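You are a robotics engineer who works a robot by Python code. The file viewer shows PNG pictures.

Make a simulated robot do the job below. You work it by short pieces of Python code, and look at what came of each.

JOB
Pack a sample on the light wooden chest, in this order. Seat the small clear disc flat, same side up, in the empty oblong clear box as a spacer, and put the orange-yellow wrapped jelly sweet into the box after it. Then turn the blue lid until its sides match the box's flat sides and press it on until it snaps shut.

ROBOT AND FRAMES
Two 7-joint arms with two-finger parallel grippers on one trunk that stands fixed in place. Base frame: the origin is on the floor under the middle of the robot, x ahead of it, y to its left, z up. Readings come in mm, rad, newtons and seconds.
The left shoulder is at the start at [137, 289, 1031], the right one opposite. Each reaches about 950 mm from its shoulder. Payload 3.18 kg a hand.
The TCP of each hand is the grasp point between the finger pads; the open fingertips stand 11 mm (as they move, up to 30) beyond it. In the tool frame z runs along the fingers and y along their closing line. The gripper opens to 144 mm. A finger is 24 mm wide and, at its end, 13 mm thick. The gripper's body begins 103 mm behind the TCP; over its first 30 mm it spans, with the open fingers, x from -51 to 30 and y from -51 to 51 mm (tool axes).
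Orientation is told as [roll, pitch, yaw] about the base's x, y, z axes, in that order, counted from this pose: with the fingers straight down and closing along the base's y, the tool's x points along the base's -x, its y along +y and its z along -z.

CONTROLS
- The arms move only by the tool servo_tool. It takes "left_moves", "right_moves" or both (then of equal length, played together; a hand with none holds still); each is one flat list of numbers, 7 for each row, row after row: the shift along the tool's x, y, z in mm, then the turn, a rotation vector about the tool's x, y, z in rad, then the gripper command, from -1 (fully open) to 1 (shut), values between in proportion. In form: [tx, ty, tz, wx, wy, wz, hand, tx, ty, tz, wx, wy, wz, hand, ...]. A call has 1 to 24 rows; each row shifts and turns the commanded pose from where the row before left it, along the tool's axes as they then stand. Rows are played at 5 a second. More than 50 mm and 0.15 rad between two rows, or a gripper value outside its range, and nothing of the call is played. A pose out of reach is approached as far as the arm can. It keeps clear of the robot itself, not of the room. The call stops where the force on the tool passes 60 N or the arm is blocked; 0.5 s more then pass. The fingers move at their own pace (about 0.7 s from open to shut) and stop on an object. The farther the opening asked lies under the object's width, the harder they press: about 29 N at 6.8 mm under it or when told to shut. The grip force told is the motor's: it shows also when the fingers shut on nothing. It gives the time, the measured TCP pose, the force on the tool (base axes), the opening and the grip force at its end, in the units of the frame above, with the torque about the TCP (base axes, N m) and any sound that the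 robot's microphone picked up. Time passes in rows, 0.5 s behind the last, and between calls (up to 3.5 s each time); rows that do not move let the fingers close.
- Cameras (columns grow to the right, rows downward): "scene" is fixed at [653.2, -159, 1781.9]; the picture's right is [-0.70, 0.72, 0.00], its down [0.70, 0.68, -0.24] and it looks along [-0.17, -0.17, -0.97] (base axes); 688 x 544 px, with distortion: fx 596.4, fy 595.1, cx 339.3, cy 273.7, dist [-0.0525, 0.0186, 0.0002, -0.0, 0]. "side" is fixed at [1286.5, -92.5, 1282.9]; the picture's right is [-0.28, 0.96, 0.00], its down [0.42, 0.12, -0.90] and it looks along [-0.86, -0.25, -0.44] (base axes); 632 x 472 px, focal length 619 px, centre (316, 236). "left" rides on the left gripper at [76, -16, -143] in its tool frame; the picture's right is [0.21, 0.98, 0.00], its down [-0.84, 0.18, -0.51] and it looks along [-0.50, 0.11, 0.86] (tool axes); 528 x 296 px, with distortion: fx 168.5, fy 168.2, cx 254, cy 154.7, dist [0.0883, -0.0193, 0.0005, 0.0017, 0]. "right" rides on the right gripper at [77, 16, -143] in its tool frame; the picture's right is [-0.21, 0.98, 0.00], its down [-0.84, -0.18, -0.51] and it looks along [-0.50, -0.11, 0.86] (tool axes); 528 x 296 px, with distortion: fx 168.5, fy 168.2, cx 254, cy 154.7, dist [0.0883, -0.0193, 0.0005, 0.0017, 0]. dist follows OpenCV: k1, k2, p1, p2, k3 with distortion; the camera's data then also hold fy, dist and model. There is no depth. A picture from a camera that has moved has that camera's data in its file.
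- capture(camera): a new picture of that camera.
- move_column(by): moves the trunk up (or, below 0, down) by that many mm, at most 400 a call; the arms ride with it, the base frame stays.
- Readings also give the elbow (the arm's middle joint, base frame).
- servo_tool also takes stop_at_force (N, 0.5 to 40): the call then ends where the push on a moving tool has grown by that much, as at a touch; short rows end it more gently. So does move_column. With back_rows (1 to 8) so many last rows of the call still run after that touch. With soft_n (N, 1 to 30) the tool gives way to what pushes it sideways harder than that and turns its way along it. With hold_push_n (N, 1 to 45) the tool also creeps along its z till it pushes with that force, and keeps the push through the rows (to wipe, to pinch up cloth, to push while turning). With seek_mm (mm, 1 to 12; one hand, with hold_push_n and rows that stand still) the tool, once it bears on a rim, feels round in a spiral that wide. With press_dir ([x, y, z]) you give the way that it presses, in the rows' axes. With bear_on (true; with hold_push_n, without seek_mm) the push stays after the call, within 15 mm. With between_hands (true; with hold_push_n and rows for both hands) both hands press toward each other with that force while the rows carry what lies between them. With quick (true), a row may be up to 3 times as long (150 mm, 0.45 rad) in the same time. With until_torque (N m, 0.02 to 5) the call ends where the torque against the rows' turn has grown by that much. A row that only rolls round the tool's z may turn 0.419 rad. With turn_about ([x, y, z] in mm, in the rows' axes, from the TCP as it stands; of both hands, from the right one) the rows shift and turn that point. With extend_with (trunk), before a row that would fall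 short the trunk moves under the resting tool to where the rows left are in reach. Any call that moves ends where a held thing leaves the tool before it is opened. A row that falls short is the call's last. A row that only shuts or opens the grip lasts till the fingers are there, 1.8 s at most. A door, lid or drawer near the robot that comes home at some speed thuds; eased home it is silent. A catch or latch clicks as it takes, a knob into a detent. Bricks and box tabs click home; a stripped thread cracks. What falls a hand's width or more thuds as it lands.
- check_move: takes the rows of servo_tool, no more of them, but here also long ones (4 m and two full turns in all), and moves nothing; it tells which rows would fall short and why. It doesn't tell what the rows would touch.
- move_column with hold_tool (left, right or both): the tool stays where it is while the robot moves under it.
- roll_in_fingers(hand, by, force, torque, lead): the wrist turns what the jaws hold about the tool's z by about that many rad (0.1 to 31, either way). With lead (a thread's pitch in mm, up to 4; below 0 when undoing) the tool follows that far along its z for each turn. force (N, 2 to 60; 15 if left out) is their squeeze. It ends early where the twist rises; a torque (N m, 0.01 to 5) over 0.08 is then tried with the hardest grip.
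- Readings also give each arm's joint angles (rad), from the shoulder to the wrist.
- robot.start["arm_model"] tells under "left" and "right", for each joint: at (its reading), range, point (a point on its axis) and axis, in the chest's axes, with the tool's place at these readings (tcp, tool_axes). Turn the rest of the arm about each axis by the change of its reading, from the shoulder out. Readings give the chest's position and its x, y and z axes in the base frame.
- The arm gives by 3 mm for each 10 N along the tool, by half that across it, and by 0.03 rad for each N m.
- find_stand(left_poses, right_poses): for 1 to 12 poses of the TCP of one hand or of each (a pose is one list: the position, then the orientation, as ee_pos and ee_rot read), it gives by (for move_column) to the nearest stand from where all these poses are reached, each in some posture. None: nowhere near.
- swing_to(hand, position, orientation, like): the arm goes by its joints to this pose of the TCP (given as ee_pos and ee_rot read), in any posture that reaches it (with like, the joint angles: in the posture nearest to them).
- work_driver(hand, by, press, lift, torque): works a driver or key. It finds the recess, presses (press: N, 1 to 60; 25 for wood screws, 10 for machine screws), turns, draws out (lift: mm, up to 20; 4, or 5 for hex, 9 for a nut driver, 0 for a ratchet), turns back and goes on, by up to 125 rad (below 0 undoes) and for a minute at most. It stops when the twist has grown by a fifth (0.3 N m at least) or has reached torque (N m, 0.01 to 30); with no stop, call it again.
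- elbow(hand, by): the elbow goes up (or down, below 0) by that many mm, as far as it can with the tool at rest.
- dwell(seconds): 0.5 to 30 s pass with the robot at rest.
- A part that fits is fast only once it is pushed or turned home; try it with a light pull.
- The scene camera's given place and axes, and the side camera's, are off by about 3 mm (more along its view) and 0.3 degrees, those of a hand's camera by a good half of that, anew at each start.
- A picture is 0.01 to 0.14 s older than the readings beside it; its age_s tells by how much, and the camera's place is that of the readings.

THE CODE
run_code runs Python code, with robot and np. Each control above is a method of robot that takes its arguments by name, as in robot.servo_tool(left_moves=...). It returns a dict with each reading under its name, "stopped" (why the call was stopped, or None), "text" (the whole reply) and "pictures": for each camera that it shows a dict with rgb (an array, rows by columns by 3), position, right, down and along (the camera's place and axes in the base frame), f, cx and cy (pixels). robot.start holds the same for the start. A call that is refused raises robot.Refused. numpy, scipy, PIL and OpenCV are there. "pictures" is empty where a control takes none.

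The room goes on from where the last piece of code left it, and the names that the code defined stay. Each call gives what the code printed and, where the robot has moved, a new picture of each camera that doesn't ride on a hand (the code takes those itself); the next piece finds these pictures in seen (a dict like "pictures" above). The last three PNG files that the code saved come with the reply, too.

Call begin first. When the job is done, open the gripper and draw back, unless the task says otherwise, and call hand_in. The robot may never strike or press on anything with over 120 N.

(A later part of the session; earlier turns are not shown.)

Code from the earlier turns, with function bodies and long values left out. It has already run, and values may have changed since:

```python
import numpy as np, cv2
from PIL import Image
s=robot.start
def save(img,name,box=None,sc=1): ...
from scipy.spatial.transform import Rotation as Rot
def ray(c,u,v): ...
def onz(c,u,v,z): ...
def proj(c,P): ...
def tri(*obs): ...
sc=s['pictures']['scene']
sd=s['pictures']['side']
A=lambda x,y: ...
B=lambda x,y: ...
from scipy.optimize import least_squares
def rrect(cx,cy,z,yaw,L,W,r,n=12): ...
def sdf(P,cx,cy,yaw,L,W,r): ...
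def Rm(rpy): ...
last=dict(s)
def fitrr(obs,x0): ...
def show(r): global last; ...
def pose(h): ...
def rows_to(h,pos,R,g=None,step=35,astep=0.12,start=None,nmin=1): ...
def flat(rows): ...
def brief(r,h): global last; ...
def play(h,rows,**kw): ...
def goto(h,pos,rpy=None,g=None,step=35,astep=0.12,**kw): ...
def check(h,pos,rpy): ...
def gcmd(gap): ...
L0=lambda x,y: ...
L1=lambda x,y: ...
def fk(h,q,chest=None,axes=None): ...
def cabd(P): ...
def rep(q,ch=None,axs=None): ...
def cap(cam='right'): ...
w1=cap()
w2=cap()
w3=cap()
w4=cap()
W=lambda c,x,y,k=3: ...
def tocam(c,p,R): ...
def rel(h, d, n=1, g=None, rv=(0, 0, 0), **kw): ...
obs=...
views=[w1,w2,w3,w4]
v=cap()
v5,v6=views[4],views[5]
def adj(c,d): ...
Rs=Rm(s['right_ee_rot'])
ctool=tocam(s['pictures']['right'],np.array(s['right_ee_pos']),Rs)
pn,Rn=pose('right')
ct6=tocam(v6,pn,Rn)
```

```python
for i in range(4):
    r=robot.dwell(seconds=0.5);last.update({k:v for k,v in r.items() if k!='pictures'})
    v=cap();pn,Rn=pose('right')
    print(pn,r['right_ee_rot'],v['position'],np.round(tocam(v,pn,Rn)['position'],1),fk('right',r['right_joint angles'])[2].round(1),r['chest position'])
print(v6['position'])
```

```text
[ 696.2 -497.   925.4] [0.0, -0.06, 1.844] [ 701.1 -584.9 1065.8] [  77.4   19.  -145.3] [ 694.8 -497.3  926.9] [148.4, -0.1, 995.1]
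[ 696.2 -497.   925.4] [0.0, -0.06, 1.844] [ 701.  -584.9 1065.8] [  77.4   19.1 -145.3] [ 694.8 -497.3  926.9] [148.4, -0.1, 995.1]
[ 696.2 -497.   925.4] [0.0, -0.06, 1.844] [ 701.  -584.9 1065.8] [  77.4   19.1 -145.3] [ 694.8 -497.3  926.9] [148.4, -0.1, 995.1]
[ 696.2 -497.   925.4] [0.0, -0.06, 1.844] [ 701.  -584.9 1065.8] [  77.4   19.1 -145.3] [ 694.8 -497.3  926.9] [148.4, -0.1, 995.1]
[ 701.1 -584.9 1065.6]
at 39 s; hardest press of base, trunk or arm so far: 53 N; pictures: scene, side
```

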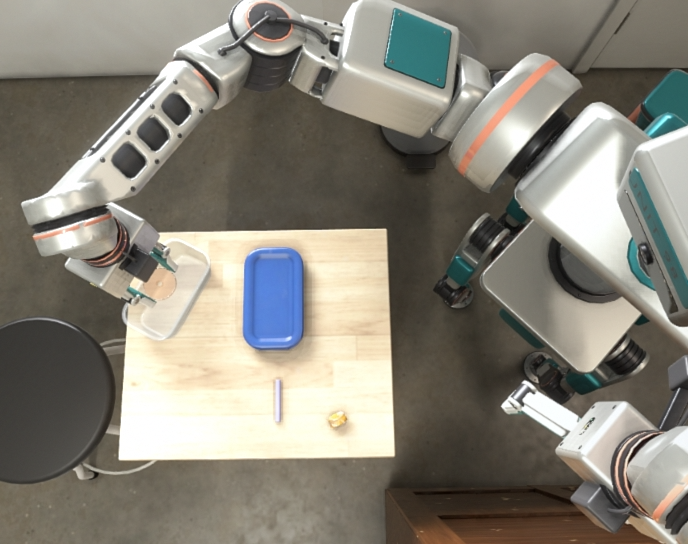

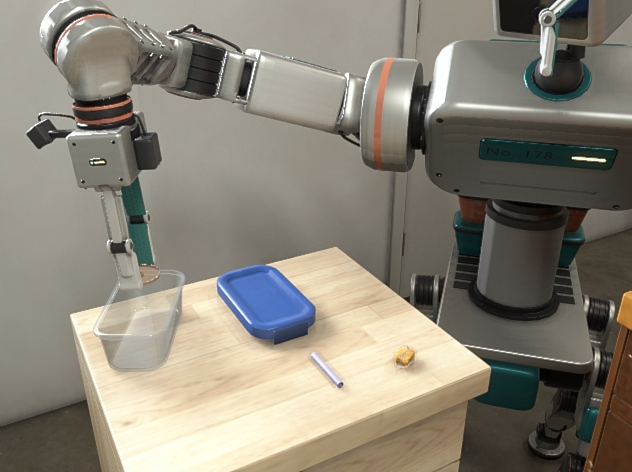

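```python
ct0=dict(ctool);ct0['position']=np.array([77.,16,-143])
ct0['right']=np.array([-0.2070,0.9783,-0.0008]);ct0['down']=np.array([-0.8432,-0.1788,-0.5070]);ct0['along']=np.array([-0.4962,-0.1042,0.8619])
def cap(cam='right'):
    c=robot.capture(camera=cam)['pictures'][cam]
    if cam=='right': c['ee']=pose('right');c['gap']=last['right_finger_gap']
    return c
for c,p,r_ in [(w1,[599.8,-399.5,932.3],[0.01,0.007,0.003]),(w2,[709.9,-490.4,931.],[-0.004,-0.005,0.293]),(w3,[779,-411.1,919.5],[-0.007,-0.072,0.096]),(w4,[818.2,-392.1,882.7],[-0.001,-0.072,0.101]),(v5,[714.5,-470.3,929.9],[0.002,-0.056,0.895]),(v6,[696.1,-496.9,925.2],[-0.001,-0.062,1.842])]:
    c['ee']=(np.array(p),Rm(r_))
def best(c):
    p,R=c['ee'];e=dict(c);e['position']=(np.array(c['position'])+p+R@ct0['position'])/2;return e
cams={'w1':best(w1),'w2':best(w2),'w3':best(w3),'w4':best(w4),'v5':best(v5),'v6':best(v6)}
feat={'BL':[('w2',898,633),('w3',850,540),('w4',823,538),('v5',682,615),('v6',360,497),('A',76,1000)],
 'TL':[('w1',430,510),('w2',470,226),('w3',167,108),('A',134,93),('B',62,254)],
 'BR':[('w1',1489,229),('v5',1287,578),('A',1180,987),('B',1322,412)],
 'TR':[('v6',1211,579),('A',1146,75),('B',859,51)],
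 'disc':[('w1',832,617),('w2',898,514),('w3',804,394),('w4',761,358),('A',247,740),('B',373,558)],
 'p1':[('w2',1209,290),('v5',1045,466),('v6',770,611),('A',712,680),('B',791,373)],
 'p2':[('w2',1248,386),('v5',1027,544),('v6',709,648),('w3',1199,120),('A',715,850),('B',871,463)]}
names=list(feat);cn=list(cams)
X0=np.array([[935,-368,802],[673,-633,802],[631,-58,802],[364,-325,802],[820,-392,805],[675,-274,807],[721,-227,807]],float)
def px(n,x,y):
    return (A(x,y) if n=='A' else B(x,y) if n=='B' else W(None,x,y))[1:]
tips=[(643,408,1,-40,0),(663,457,-1,-40,0),(868,362,1,40,0),(870,412,-1,40,0),(543,445,1,-72,1),(569,495,-1,-72,1),(981,358,1,72,1),(980,420,-1,72,1)]
def res(p):
    dh,da,db=p[:6],p[6:12],p[12:18];X=p[18:39].reshape(-1,3);dv=p[39:75].reshape(-1,6);hw,z80,z144=p[75:78]
    C={n:adj(adj(cams[n],dv[i]),dh) for i,n in enumerate(cn)};C['A']=adj(sc,da);C['B']=adj(sd,db)
    o=[]
    for i,n in enumerate(names):
        for k,x,y in feat[n]: o+=list((proj(C[k],X[i])[0]-px(k,x,y))/0.6)
    ch=adj(ct0,dh)
    for x,y,sx,yy,k in tips: o+=list((proj(ch,[sx*hw,yy,[z80,z144][k]])[0]-px('w',x,y))/0.6)
    o+=list(dh/[1.7,1.7,1.7,.003,.003,.003])+list(da/[3,3,5,.005,.005,.005])+list(db/[3,3,5,.005,.005,.005])+list((dv/[1,1,1,.002,.002,.002]).ravel())
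    o+=list((X[:4,2]-X[:4,2].mean())/0.1)+[(X[0,2]-801.7)/1.5,(z144-11)/1.5,(z80-25.5)/1.5,(hw-11)/1]
    o+=list((X[4,:2]-[820.6,-390.5])/1.5)
    return np.array(o)
p0=np.r_[np.zeros(18),X0.ravel(),np.zeros(36),11,25.5,11]
sol=least_squares(res,p0,x_scale='jac',loss='soft_l1');P=sol.x
DH,DA,DB=P[:6],P[6:12],P[12:18]
np.set_printoptions(suppress=True,precision=4,linewidth=160)
print(sol.cost,DH,DA,DB);print(P[18:39].reshape(-1,3).round(1));print(P[39:75].reshape(-1,6));print(P[75:]);print(res(P)[:86].round(1))
CH=adj(ct0,DH)
o,r_=ray(*W(CH,759,412));print('held hub',o+r_*(26-o[2])/r_[2])
```

```text
14.834353858966997 [ 1.6428  1.799  -0.1342  0.0003  0.0002 -0.0001] [ 0.2251 -0.6555  6.6511  0.0019  0.0019  0.0013] [-0.6435  0.743   2.2366 -0.0008 -0.0002  0.0007]
[[ 937.6 -366.9  799.7]
 [ 671.7 -632.9  799.7]
 [ 629.5  -58.   799.7]
 [ 363.2 -324.7  799.7]
 [ 820.9 -391.4  804. ]
 [ 673.5 -274.6  805.9]
 [ 720.1 -228.   805. ]]
[[ 0.0668  0.0524 -0.1642 -0.0001  0.0001 -0.0009]
 [ 0.205  -0.5482 -0.2049  0.0004  0.0002  0.0006]
 [ 0.3417  0.0356 -1.1741  0.0007  0.0013 -0.0008]
 [-0.1707  0.1107  0.103  -0.     -0.0001 -0.0002]
 [-0.0199  0.2565  0.1864 -0.0004 -0.0008  0.0003]
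 [-0.6123 -0.0685 -0.1456  0.0001 -0.001   0.0002]]
[10.5635 25.5098  8.9212]
[-0.6  0.6 -0.  -0.6  0.3 -0.4  0.2  0.6 -0.1 -0.  -0.1 -0.2 -0.2  0.5  0.3 -0.5 -0.2  0.6  0.2 -0.1  0.2 -0.2 -0.  -0.2 -1.   0.7  0.1 -0.3  0.2 -0.3  0.1
 -0.1  0.1  0.2 -0.1  0.   0.4 -0.1  0.1 -0.4 -0.5  0.1 -0.4  0.4  0.5  0.6  0.2 -0.2 -0.2  0.1  1.1 -0.4 -0.2  0.2  0.1  0.4 -0.4  0.1  0.4 -0.2 -0.3 -0.3
 -0.5 -0.1  0.9 -0.3 -1.4 -0.6 -0.3  0.7  1.  -0.6 -0.1 -0.3 -1.3  0.3  0.9  2.8  0.4 -0.3 -0.1  0.1 -0.2  0.3 -0.1 -0.2]
held hub [-0.1451  0.0423 26.    ]
at 39 s; hardest press of base, trunk or arm so far: 53 N; pictures: none, as the robot has not moved
```

```python
dv=P[39:75].reshape(-1,6)
C={n:adj(adj(cams[n],dv[i]),DH) for i,n in enumerate(cn)};SC=adj(sc,DA);SD=adj(sd,DB)
def cal(c): return adj(best(c),DH)
A2=lambda x,y:(SC,)+A(x,y)[1:]
B2=lambda x,y:(SD,)+B(x,y)[1:]
obs=[W(C['w2'],*p) for p in [(765,86),(700,101),(630,122),(600,153),(594,185),(625,290),(660,395),(685,468),(705,490),(735,497),(790,488),(835,477),(858,455),(862,420),(850,290),(833,160),(820,115),(795,92)]]+\
    [W(C['w3'],*p) for p in [(549,0),(615,140),(678,280),(680,315),(655,345),(560,388),(525,386),(490,368),(410,282),(300,145),(187,0)]]+\
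    [W(C['v5'],*p) for p in [(690,14),(672,60),(635,220),(600,360),(602,400),(800,12),(880,60),(912,92),(921,135),(915,175),(830,350)]]+\
    [W(C['v6'],*p) for p in [(562,335),(580,301),(700,263),(860,222),(900,217),(935,235),(952,280),(952,360),(940,400),(580,395),(610,455)]]+\
    [A2(*p) for p in [(297,115),(370,141),(425,178),(441,225),(245,522),(160,490),(100,452),(89,410),(150,300),(230,178),(260,134)]]+\
    [B2(*p) for p in [(300,120),(370,121),(406,140),(131,300),(170,225),(220,140),(250,124)]]
rim,e=fitrr(obs,[698,-494,863,0.3,165,95,25]);print(rim,e)
obs=[W(C['w2'],*p) for p in [(765,133),(700,148),(665,170),(657,205),(690,320),(715,410),(738,430),(790,421),(820,408),(826,380),(813,270),(800,175),(788,143)]]+\
    [W(C['w3'],*p) for p in [(356,15),(470,180),(545,295),(575,320),(620,303),(660,280)]]+\
    [W(C['v5'],*p) for p in [(750,62),(715,85),(680,210),(648,335),(665,365),(800,80),(850,112),(858,160),(820,250),(780,340)]]+\
    [W(C['v6'],*p) for p in [(620,315),(640,370),(660,393),(893,270),(895,320),(875,355)]]
flo,e=fitrr(obs,[698,-494,805,0.3,135,65,15]);print(flo,e)
def overlay(c,img,polys,name,box=None,k=4):
    im=cv2.resize(img,None,fx=k,fy=k,interpolation=cv2.INTER_CUBIC)
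    for pl,col in polys:
        q=(proj(c,pl)+.5)*k-.5
        cv2.polylines(im,[np.round(q*16).astype(np.int32)],False,col,1,cv2.LINE_AA,4)
    if box: im=im[box[1]*k:box[3]*k,box[0]*k:box[2]*k]
    Image.fromarray(im).save(name)
def dens(p,n=10): return np.concatenate([np.linspace(p[i],p[i+1],n) for i in range(len(p)-1)])
overlay(C['v6'],v6['rgb'],[(dens(rrect(*rim)),(255,0,0)),(dens(rrect(*flo)),(0,0,255))],'a.png',(170,50,350,180),8)
overlay(C['w2'],w2['rgb'],[(dens(rrect(*rim)),(255,0,0)),(dens(rrect(*flo)),(0,0,255))],'b.png',(170,15,320,180),7)
```

```text
[ 694.642 -496.518  860.188    0.284  160.081   89.385   26.326] [-0.1 -0.  -0.3  0.6  0.5  0.1  0.4  0.6  1.4  0.5  0.  -0.5 -1.  -1.4 -0.4 -1.7 -0.2  0.1  2.4  1.6  0.2  0.5 -1.3 -0.1 -0.1 -0.1  2.1  1.1 -0.1  0.7 -0.6
 -0.9 -0.8  0.5 -0.  -0.1 -0.2 -0.7 -0.5  1.1 -0.7 -0.8  1.   1.2  0.8  0.2  0.4  0.3  0.2  0.3  1.6 -0.1  0.3 -1.1 -0.   0.7 -0.9 -0.3 -0.3 -0.7 -2.3 -1.8
  0.5 -0.2 -0.6  0.4 -1.4 -1.   0.8]
[ 694.736 -496.395  802.993    0.28   139.518   66.963   18.593] [ 0.3 -0.2 -0.9  0.7  0.2  0.5  2.3  0.8  0.3 -0.9  0.3  0.1  1.1 -0.2 -1.6 -0.8  1.3 -1.3 -1.6 -0.5  1.   0.3 -1.   0.4  0.2  0.3 -0.1  0.6  1.2 -0.4 -0.2
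 -1.3  0.3 -0.3 -0.9]
at 39 s; hardest press of base, trunk or arm so far: 53 N; pictures: a.png, b.png
```

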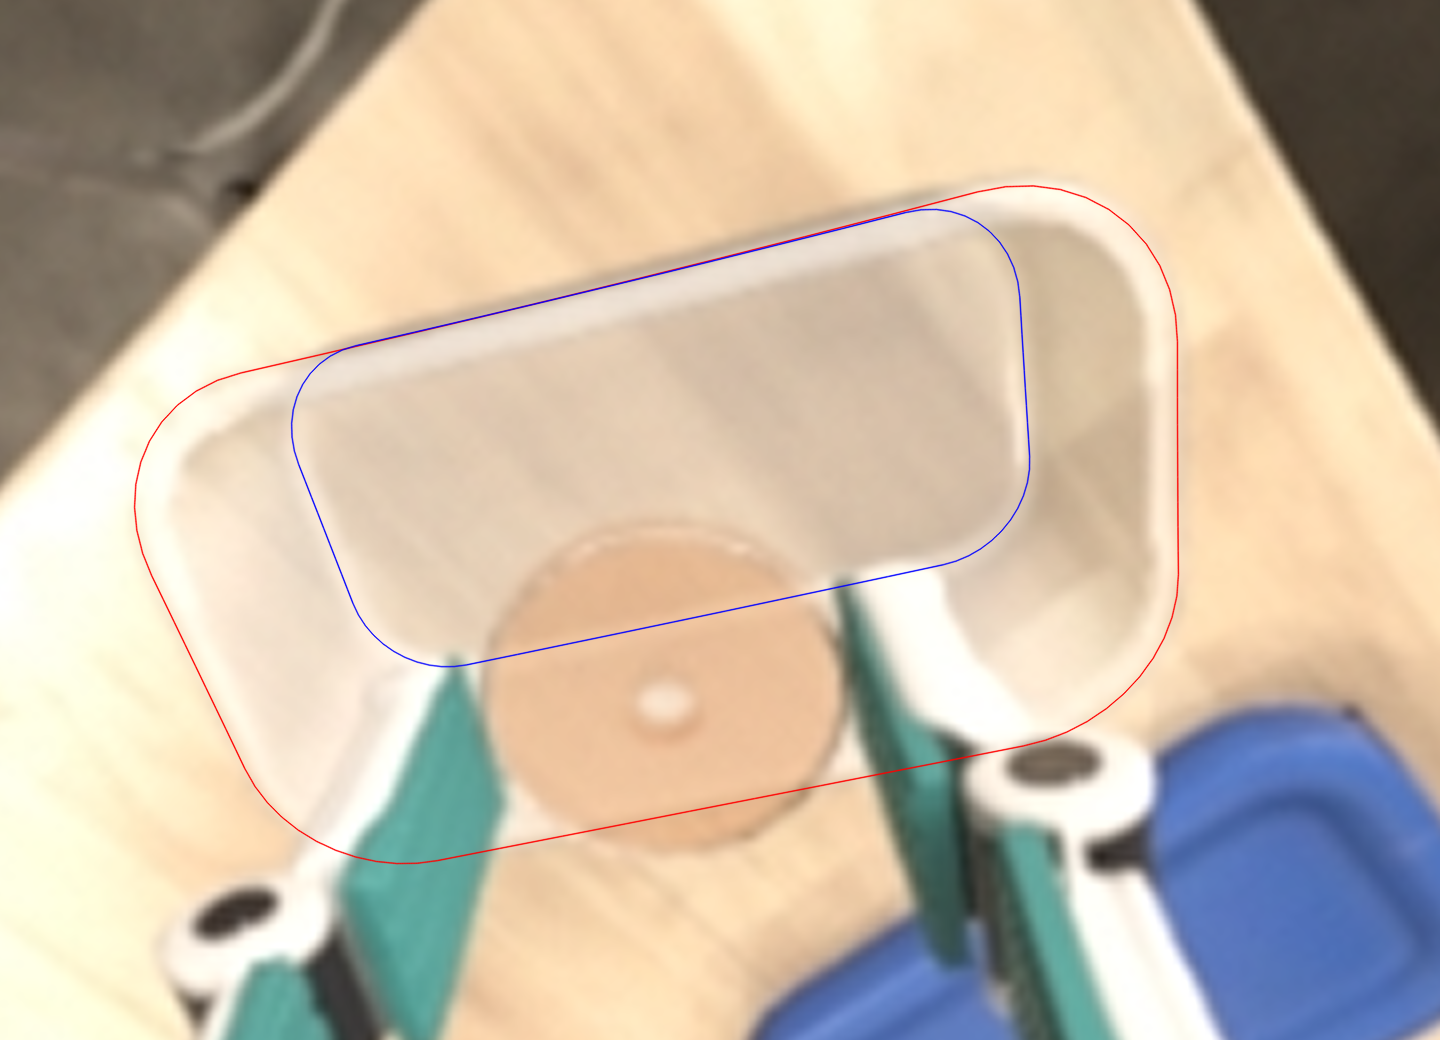

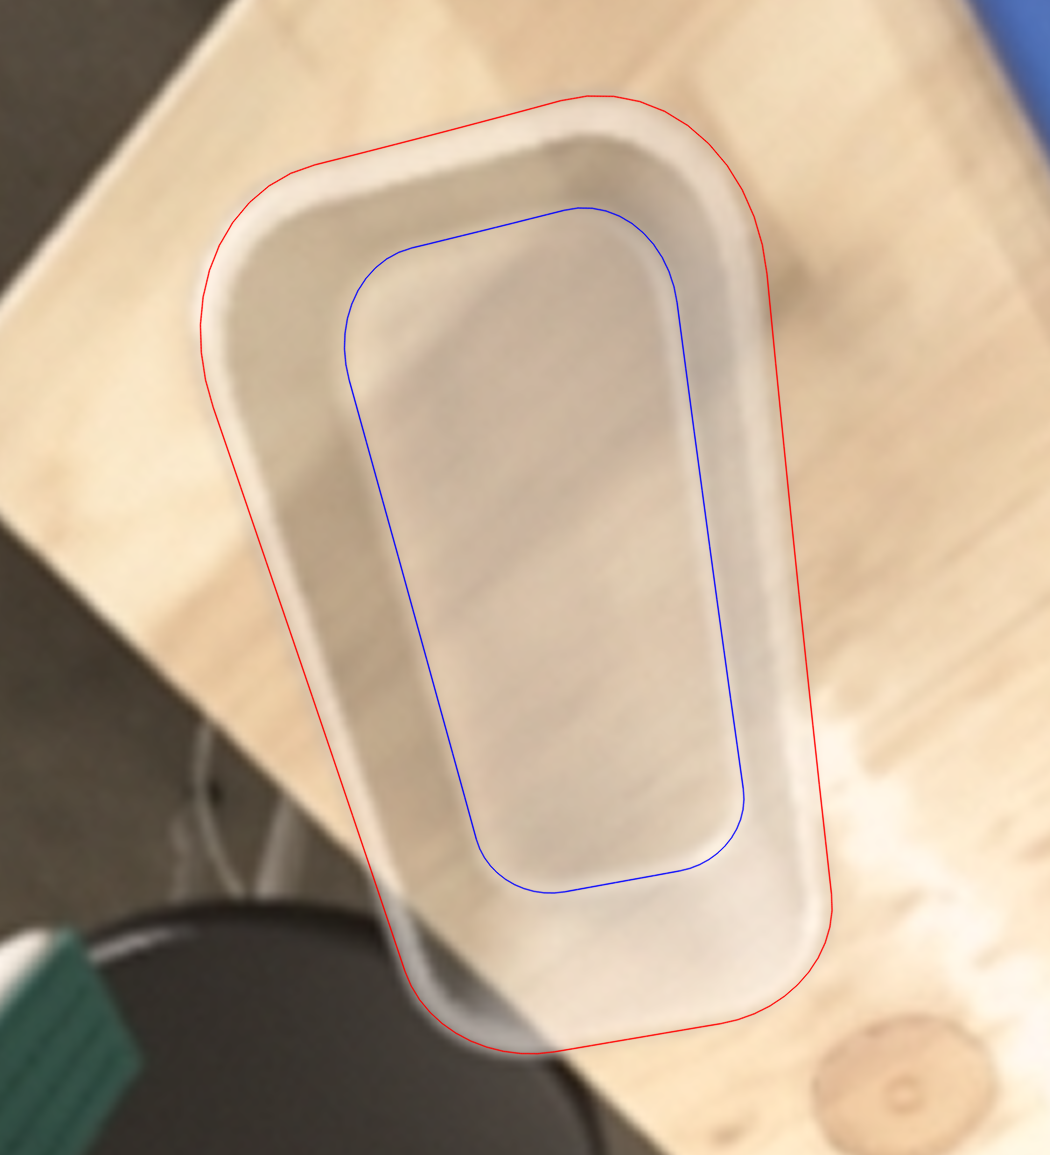

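```python
goto('right',[695.1,-498,900],[0,-0.06,1.853],step=10)
r=goto('right',[695.1,-498,848],[0,-0.06,1.853],step=5,stop_at_force=4)
v=cap();cv=cal(v)
overlay(cv,v['rgb'],[(dens(rrect(*rim)),(255,0,0)),(dens(rrect(*flo)),(0,0,255))],'a.png',(130,50,390,230),6)
save(cap('side')['rgb'],'c.png',(70,240,220,390),7)
```

```text
right [ 693.6 -497.2  901.5] [ 0.001 -0.062  1.853] F [0.0, -1.0, -0.5] T [-0.01, -0.01, 0.0] gap 52.2 gf 28.1 stop None ["right joints allow a turn about the tool's z of: [2.618, -3.84]", 'hardest press of base, trunk or arm so far: 53 N', 'stops so far: 1']
right [ 697.3 -498.4  848.4] [ 0.001 -0.062  1.853] F [0.3, -0.3, -1.0] T [0.01, 0.0, -0.01] gap 52.2 gf 27.8 stop None ["right joints allow a turn about the tool's z of: [2.443, -3.84]", 'hardest press of base, trunk or arm so far: 53 N', 'stops so far: 1']
at 42 s; hardest press of base, trunk or arm so far: 53 N; pictures: scene, side, a.png, c.png
```

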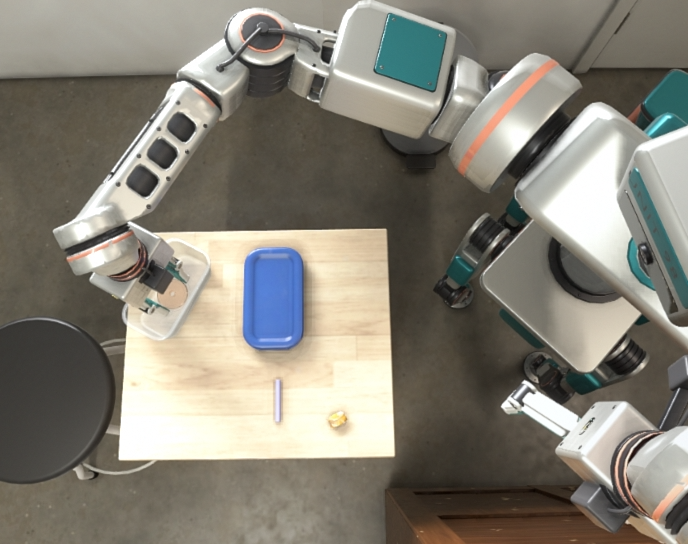

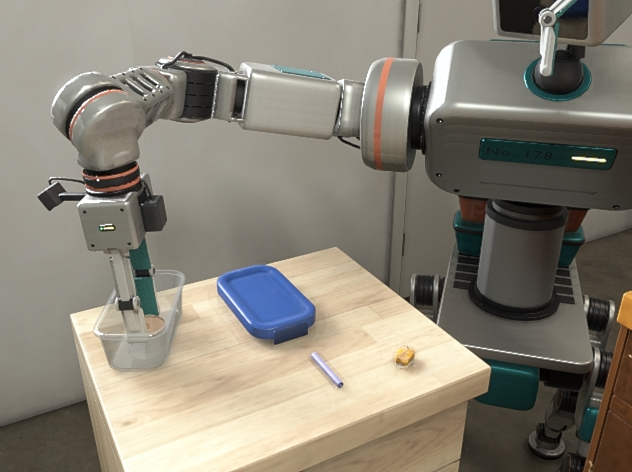

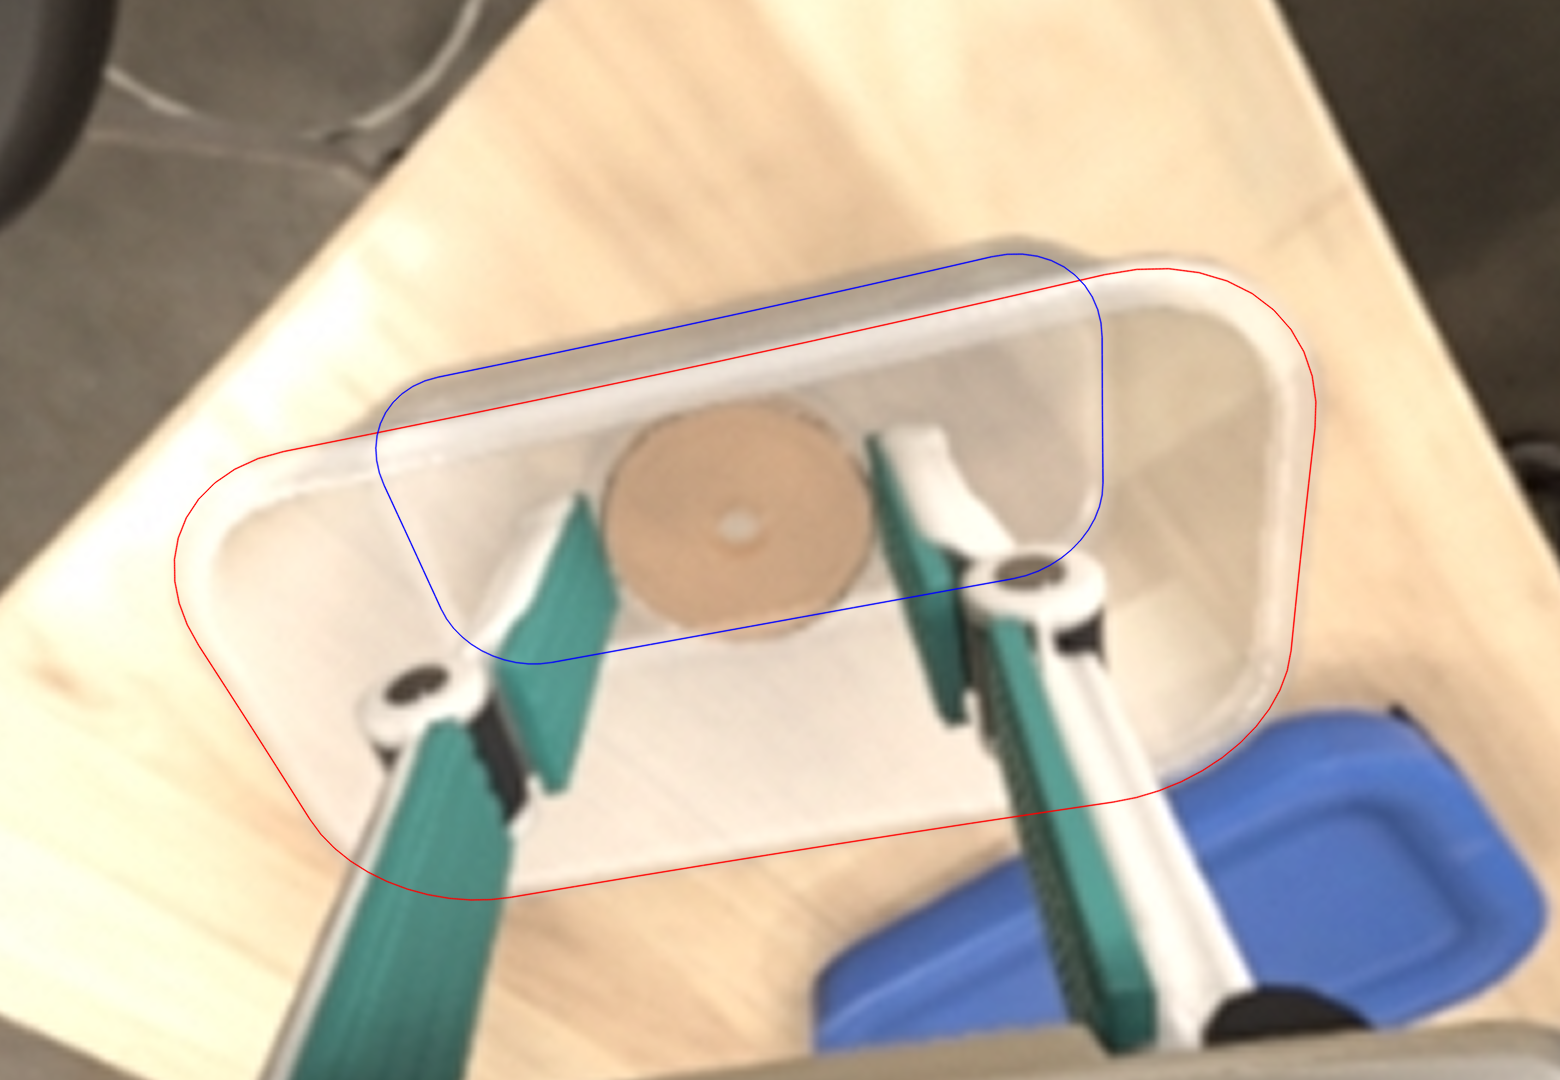

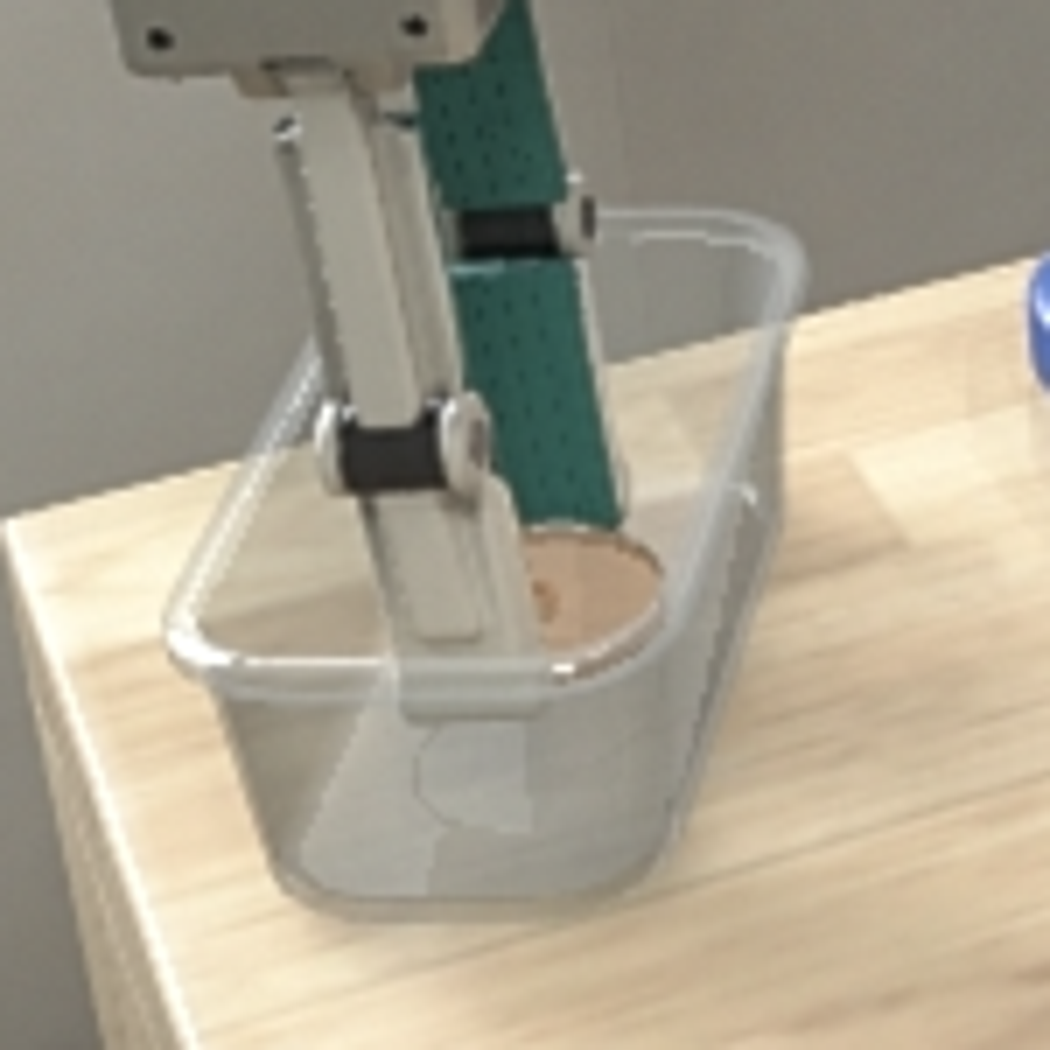

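```python
r=rel('right',[0,0,-9],4,stop_at_force=3)
if not r['stopped']: r=rel('right',[0,0,-11],22,stop_at_force=2.5)
r=robot.dwell(seconds=0.5);brief(r,'right');print(r['right_mean force'])
v=cap();cv=cal(v)
overlay(cv,v['rgb'],[(dens(rrect(*rim)),(255,0,0)),(dens(rrect(*flo)),(0,0,255))],'a.png',(130,50,390,230),6)
```

```text
right [ 697.5 -498.8  840.8] [ 0.001 -0.062  1.853] F [-0.1, -0.6, 0.3] T [0.0, 0.0, -0.03] gap 52.2 gf 28.2 stop None ["right joints allow a turn about the tool's z of: [2.443, -3.84]", 'hardest press of base, trunk or arm so far: 53 N', 'stops so far: 1']
right [ 697.6 -498.5  835.3] [ 0.001 -0.062  1.853] F [-0.6, 0.0, 0.9] T [0.01, -0.02, -0.03] gap 52.2 gf 28.5 stop stopped in row 14 (right hand): the force on the tool changed by as much as was asked; the commanded pose now lies on the row's line, as far along as the tool got ["right joints allow a turn about the tool's z of: [2.443, -3.84]", 'hardest press of base, trunk or arm so far: 53 N', 'stops so far: 1', "stopped in row 14 (right hand): the force on the tool changed by as much as was asked; the commanded pose now lies on the row's line, as far along as the tool got"]
right [ 697.6 -498.5  835.3] [ 0.001 -0.062  1.853] F [0.3, 0.2, 0.7] T [-0.03, 0.03, -0.04] gap 52.2 gf 28.4 stop None ['hardest press of base, trunk or arm so far: 53 N', 'stops so far: 1']
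[-0.24, -0.21, -0.16]
at 47 s; hardest press of base, trunk or arm so far: 53 N; pictures: scene, side, a.png
```

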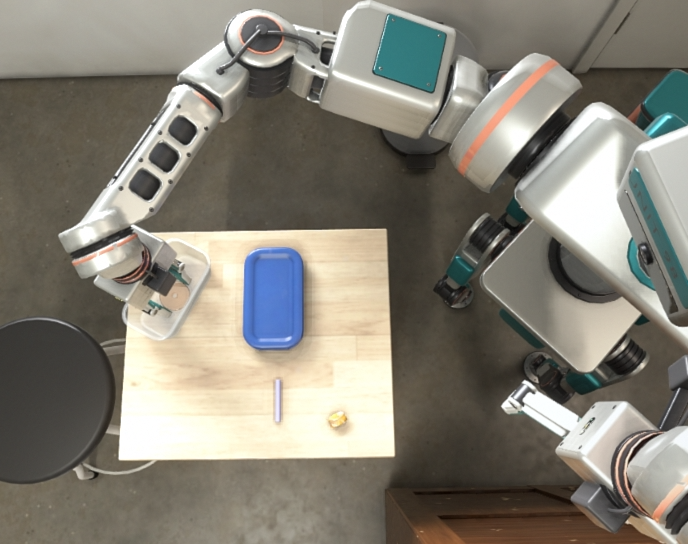

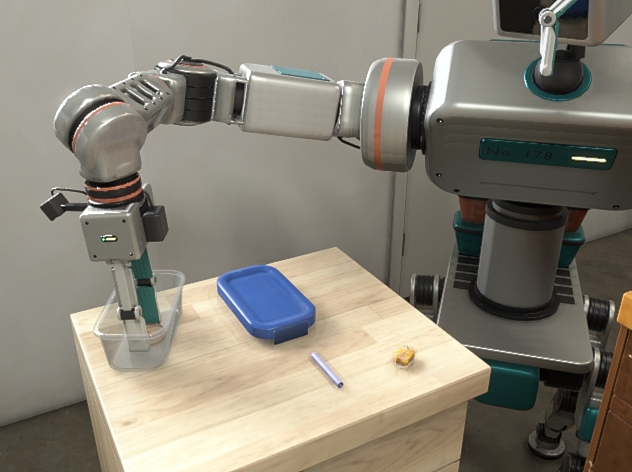

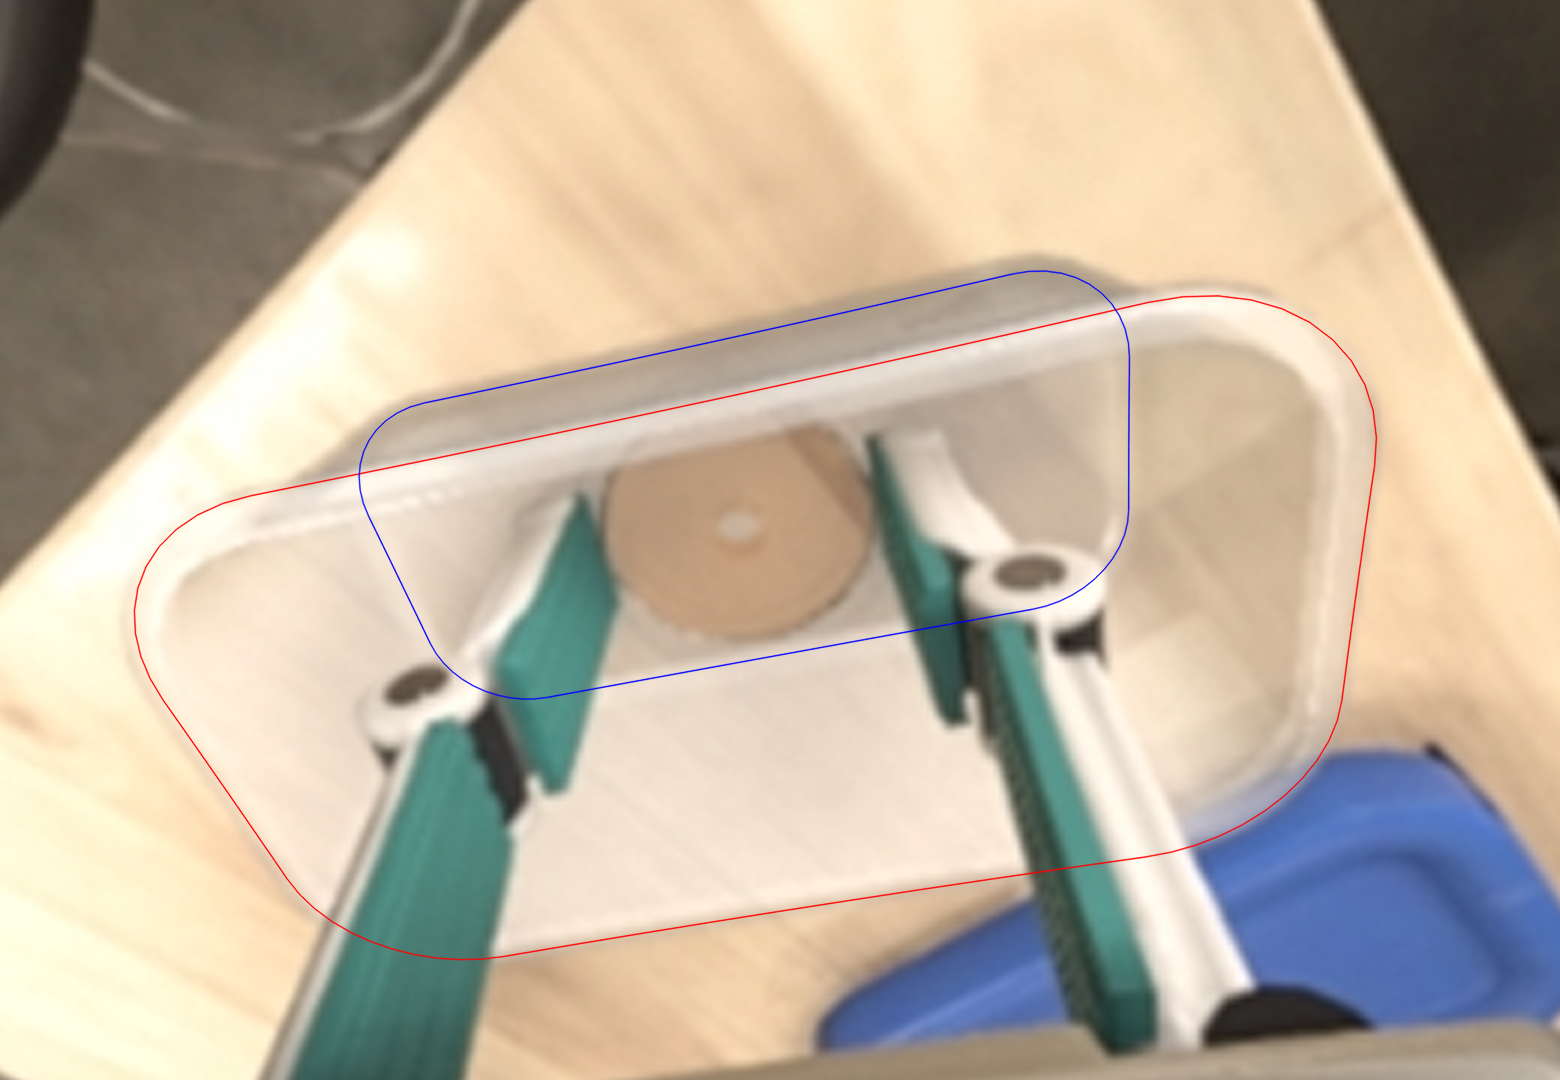

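```python
r=rel('right',[0,0,-1.5],3)
r=robot.dwell(seconds=0.5);brief(r,'right');print(r['right_mean force'])
```

```text
right [ 697.6 -498.5  835.3] [ 0.001 -0.062  1.853] F [-0.1, 0.0, 1.6] T [-0.02, 0.05, 0.01] gap 52.2 gf 28.5 stop None ["right joints allow a turn about the tool's z of: [2.443, -3.84]", 'hardest press of base, trunk or arm so far: 53 N', 'stops so far: 1']
right [ 697.7 -498.4  835.2] [ 0.003 -0.062  1.853] F [0.6, 0.9, 2.3] T [-0.06, 0.05, 0.06] gap 52.2 gf 27.9 stop None ['hardest press of base, trunk or arm so far: 53 N', 'stops so far: 1']
[0.05, -0.31, 2.69]
at 49 s; hardest press of base, trunk or arm so far: 53 N; pictures: scene, side
```

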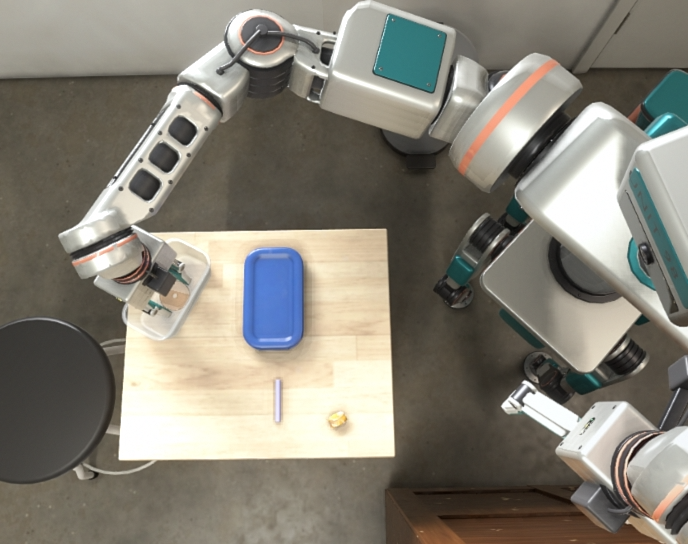

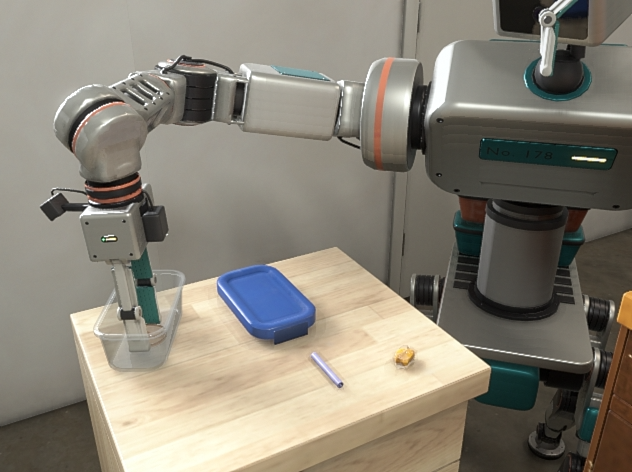

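```python
rel('right',[0,0,0.9],1)
play('right',[[0,0,0,0,0,0,gcmd(g)] for g in (50,54,58,62,64,64)])
rel('right',[0,0,20],4)
rel('right',[0,0,70],5)
v7=cap();cv=cal(v7)
overlay(cv,v7['rgb'],[(dens(rrect(*rim)),(255,0,0))],'a.png',(170,50,350,180),8)
save(cap('scene')['rgb'],'c.png',(110,225,230,350),8)
```

```text
right [ 697.7 -498.4  835.2] [ 0.003 -0.062  1.853] F [0.1, 0.0, 3.2] T [-0.04, 0.06, 0.04] gap 52.2 gf 27.9 stop None ["right joints allow a turn about the tool's z of: [2.443, -3.84]", 'hardest press of base, trunk or arm so far: 53 N', 'stops so far: 1']
right [ 697.4 -498.3  835.2] [-0.006 -0.057  1.854] F [0.3, -0.4, 1.1] T [0.02, 0.01, 0.02] gap 67.3 gf 0.4 stop None ["right joints allow a turn about the tool's z of: [2.443, -3.84]", 'hardest press of base, trunk or arm so far: 53 N', 'stops so far: 1']
right [ 695.6 -497.9  853.8] [-0.008 -0.057  1.854] F [0.7, -0.4, 1.0] T [0.03, -0.02, -0.03] gap 64.5 gf 0.1 stop None ["right joints allow a turn about the tool's z of: [2.443, -3.84]", 'hardest press of base, trunk or arm so far: 53 N', 'stops so far: 1']
right [ 695.2 -498.4  924.9] [-0.008 -0.057  1.854] F [0.1, -0.1, 0.0] T [0.0, -0.02, 0.0] gap 64.5 gf 0.0 stop None ["right joints allow a turn about the tool's z of: [2.618, -3.84]", 'hardest press of base, trunk or arm so far: 53 N', 'stops so far: 1']
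at 54 s; hardest press of base, trunk or arm so far: 53 N; pictures: scene, side, a.png, c.png
```

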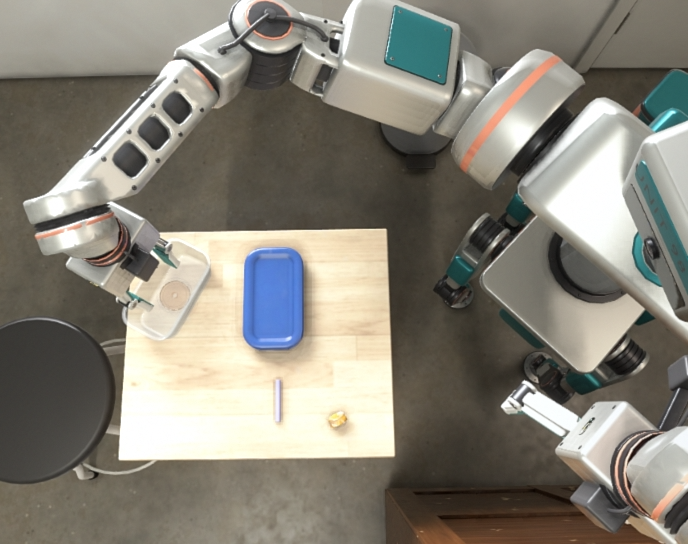

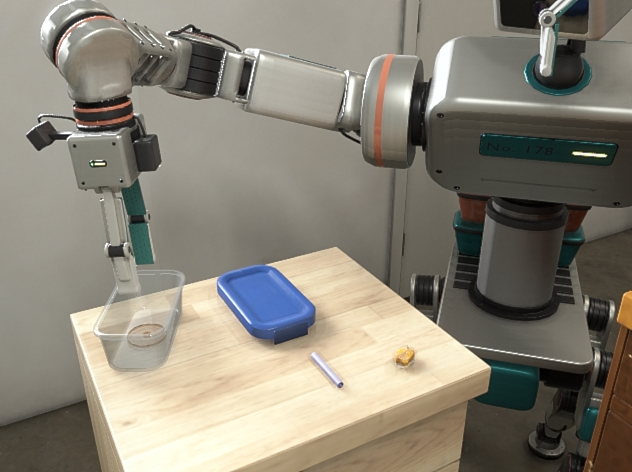

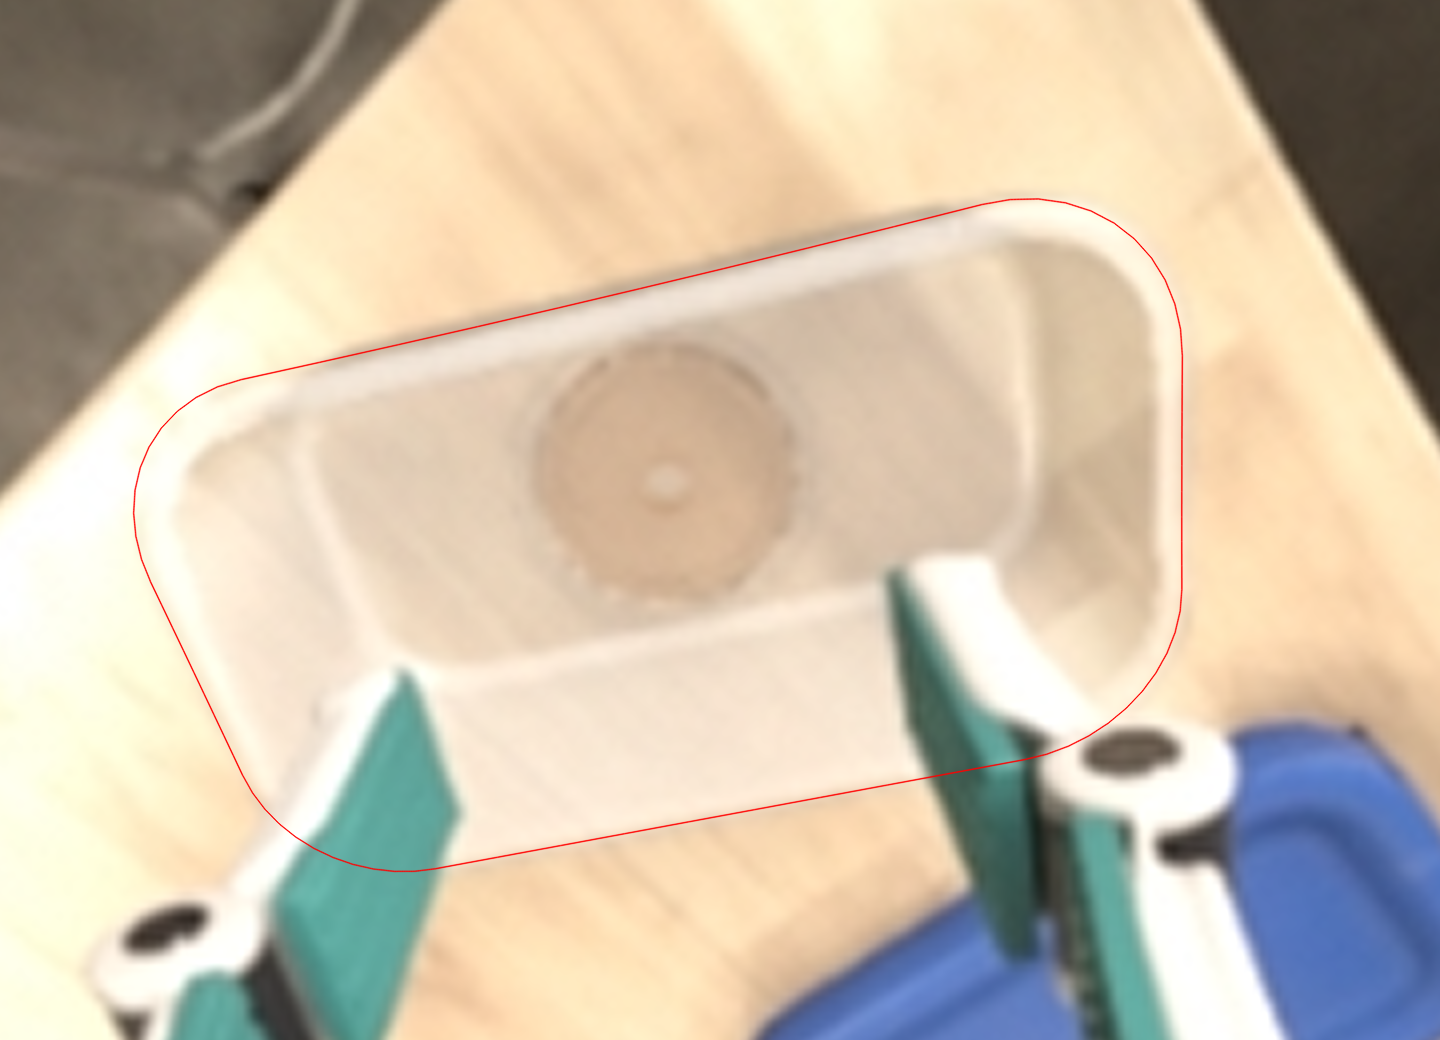

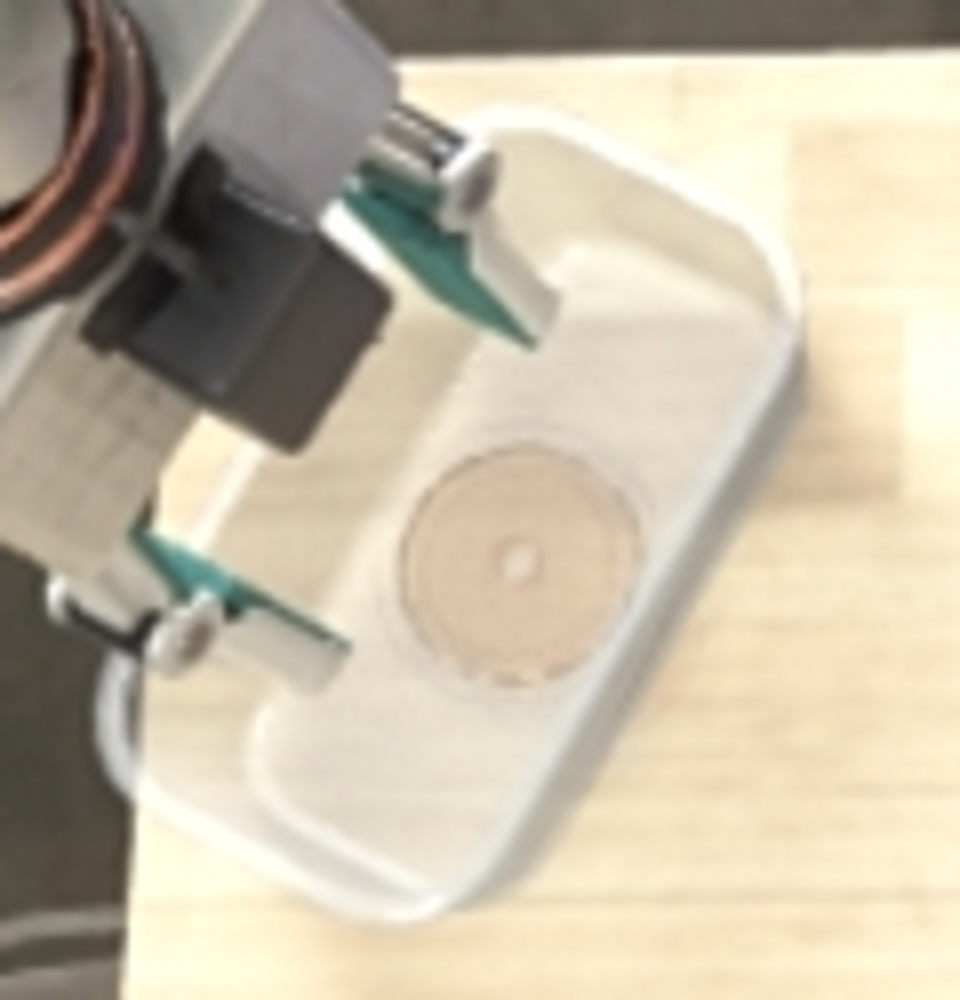

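```python
check('right',[600,-355,930],[0,0,0.78])
goto('right',[600,-355,930],[0,0,0.78],g=-1,step=20)
robot.dwell(seconds=0.5)
v8=cap();save(v8['rgb'],'a.png',None,3)
check('right',[650,-165,900],[0,0,0.78])
goto('right',[650,-165,900],[0,0,0.78],g=gcmd(70),step=20)
v9=cap();save(v9['rgb'],'b.png',(170,50,350,180),8)
print(last['right_elbow'],last['right_joint angles'],last['chest position'],last['left_elbow'])
```

```text
every row is in reach
right [ 602.3 -357.7  928.8] [0.003 0.001 0.784] F [0.2, 0.3, 0.7] T [0.01, 0.04, 0.0] gap 144.0 gf 0.2 stop None ["right joints allow a turn about the tool's z of: [0.873, -5.411]", 'hardest press of base, trunk or arm so far: 53 N', 'stops so far: 1']
right hand would fall short: row 6 (row 6: joint 2 at its end (1 is at the shoulder); short by 20.0 mm and 0.0 rad; another posture of the arm reaches the last pose; with extend_with the robot looks for a place from which the rows are in reach)
right [ 645.9 -180.6  904.9] [ 0.003 -0.003  0.776] F [0.3, -0.8, 0.1] T [-0.01, 0.01, 0.01] gap 70.3 gf 0.1 stop None ['right hand out of reach, approached as far as the arm can: row 11 (row 11: joint 2 at its end (1 is at the shoulder); short by 19.0 mm and 0.0 rad)', "right joints allow a turn about the tool's z of: [0.175, -5.76]", 'hardest press of base, trunk or arm so far: 53 N', 'stops so far: 1']
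[474.0, -460.4, 1082.0] [-0.632, 2.56, 1.63, 1.658, -2.068, 2.215, 2.695] [153.9, 0.2, 989.4] [422.8, 322.2, 1236.5]
at 59 s; hardest press of base, trunk or arm so far: 53 N; pictures: scene, side, a.png, b.png
```

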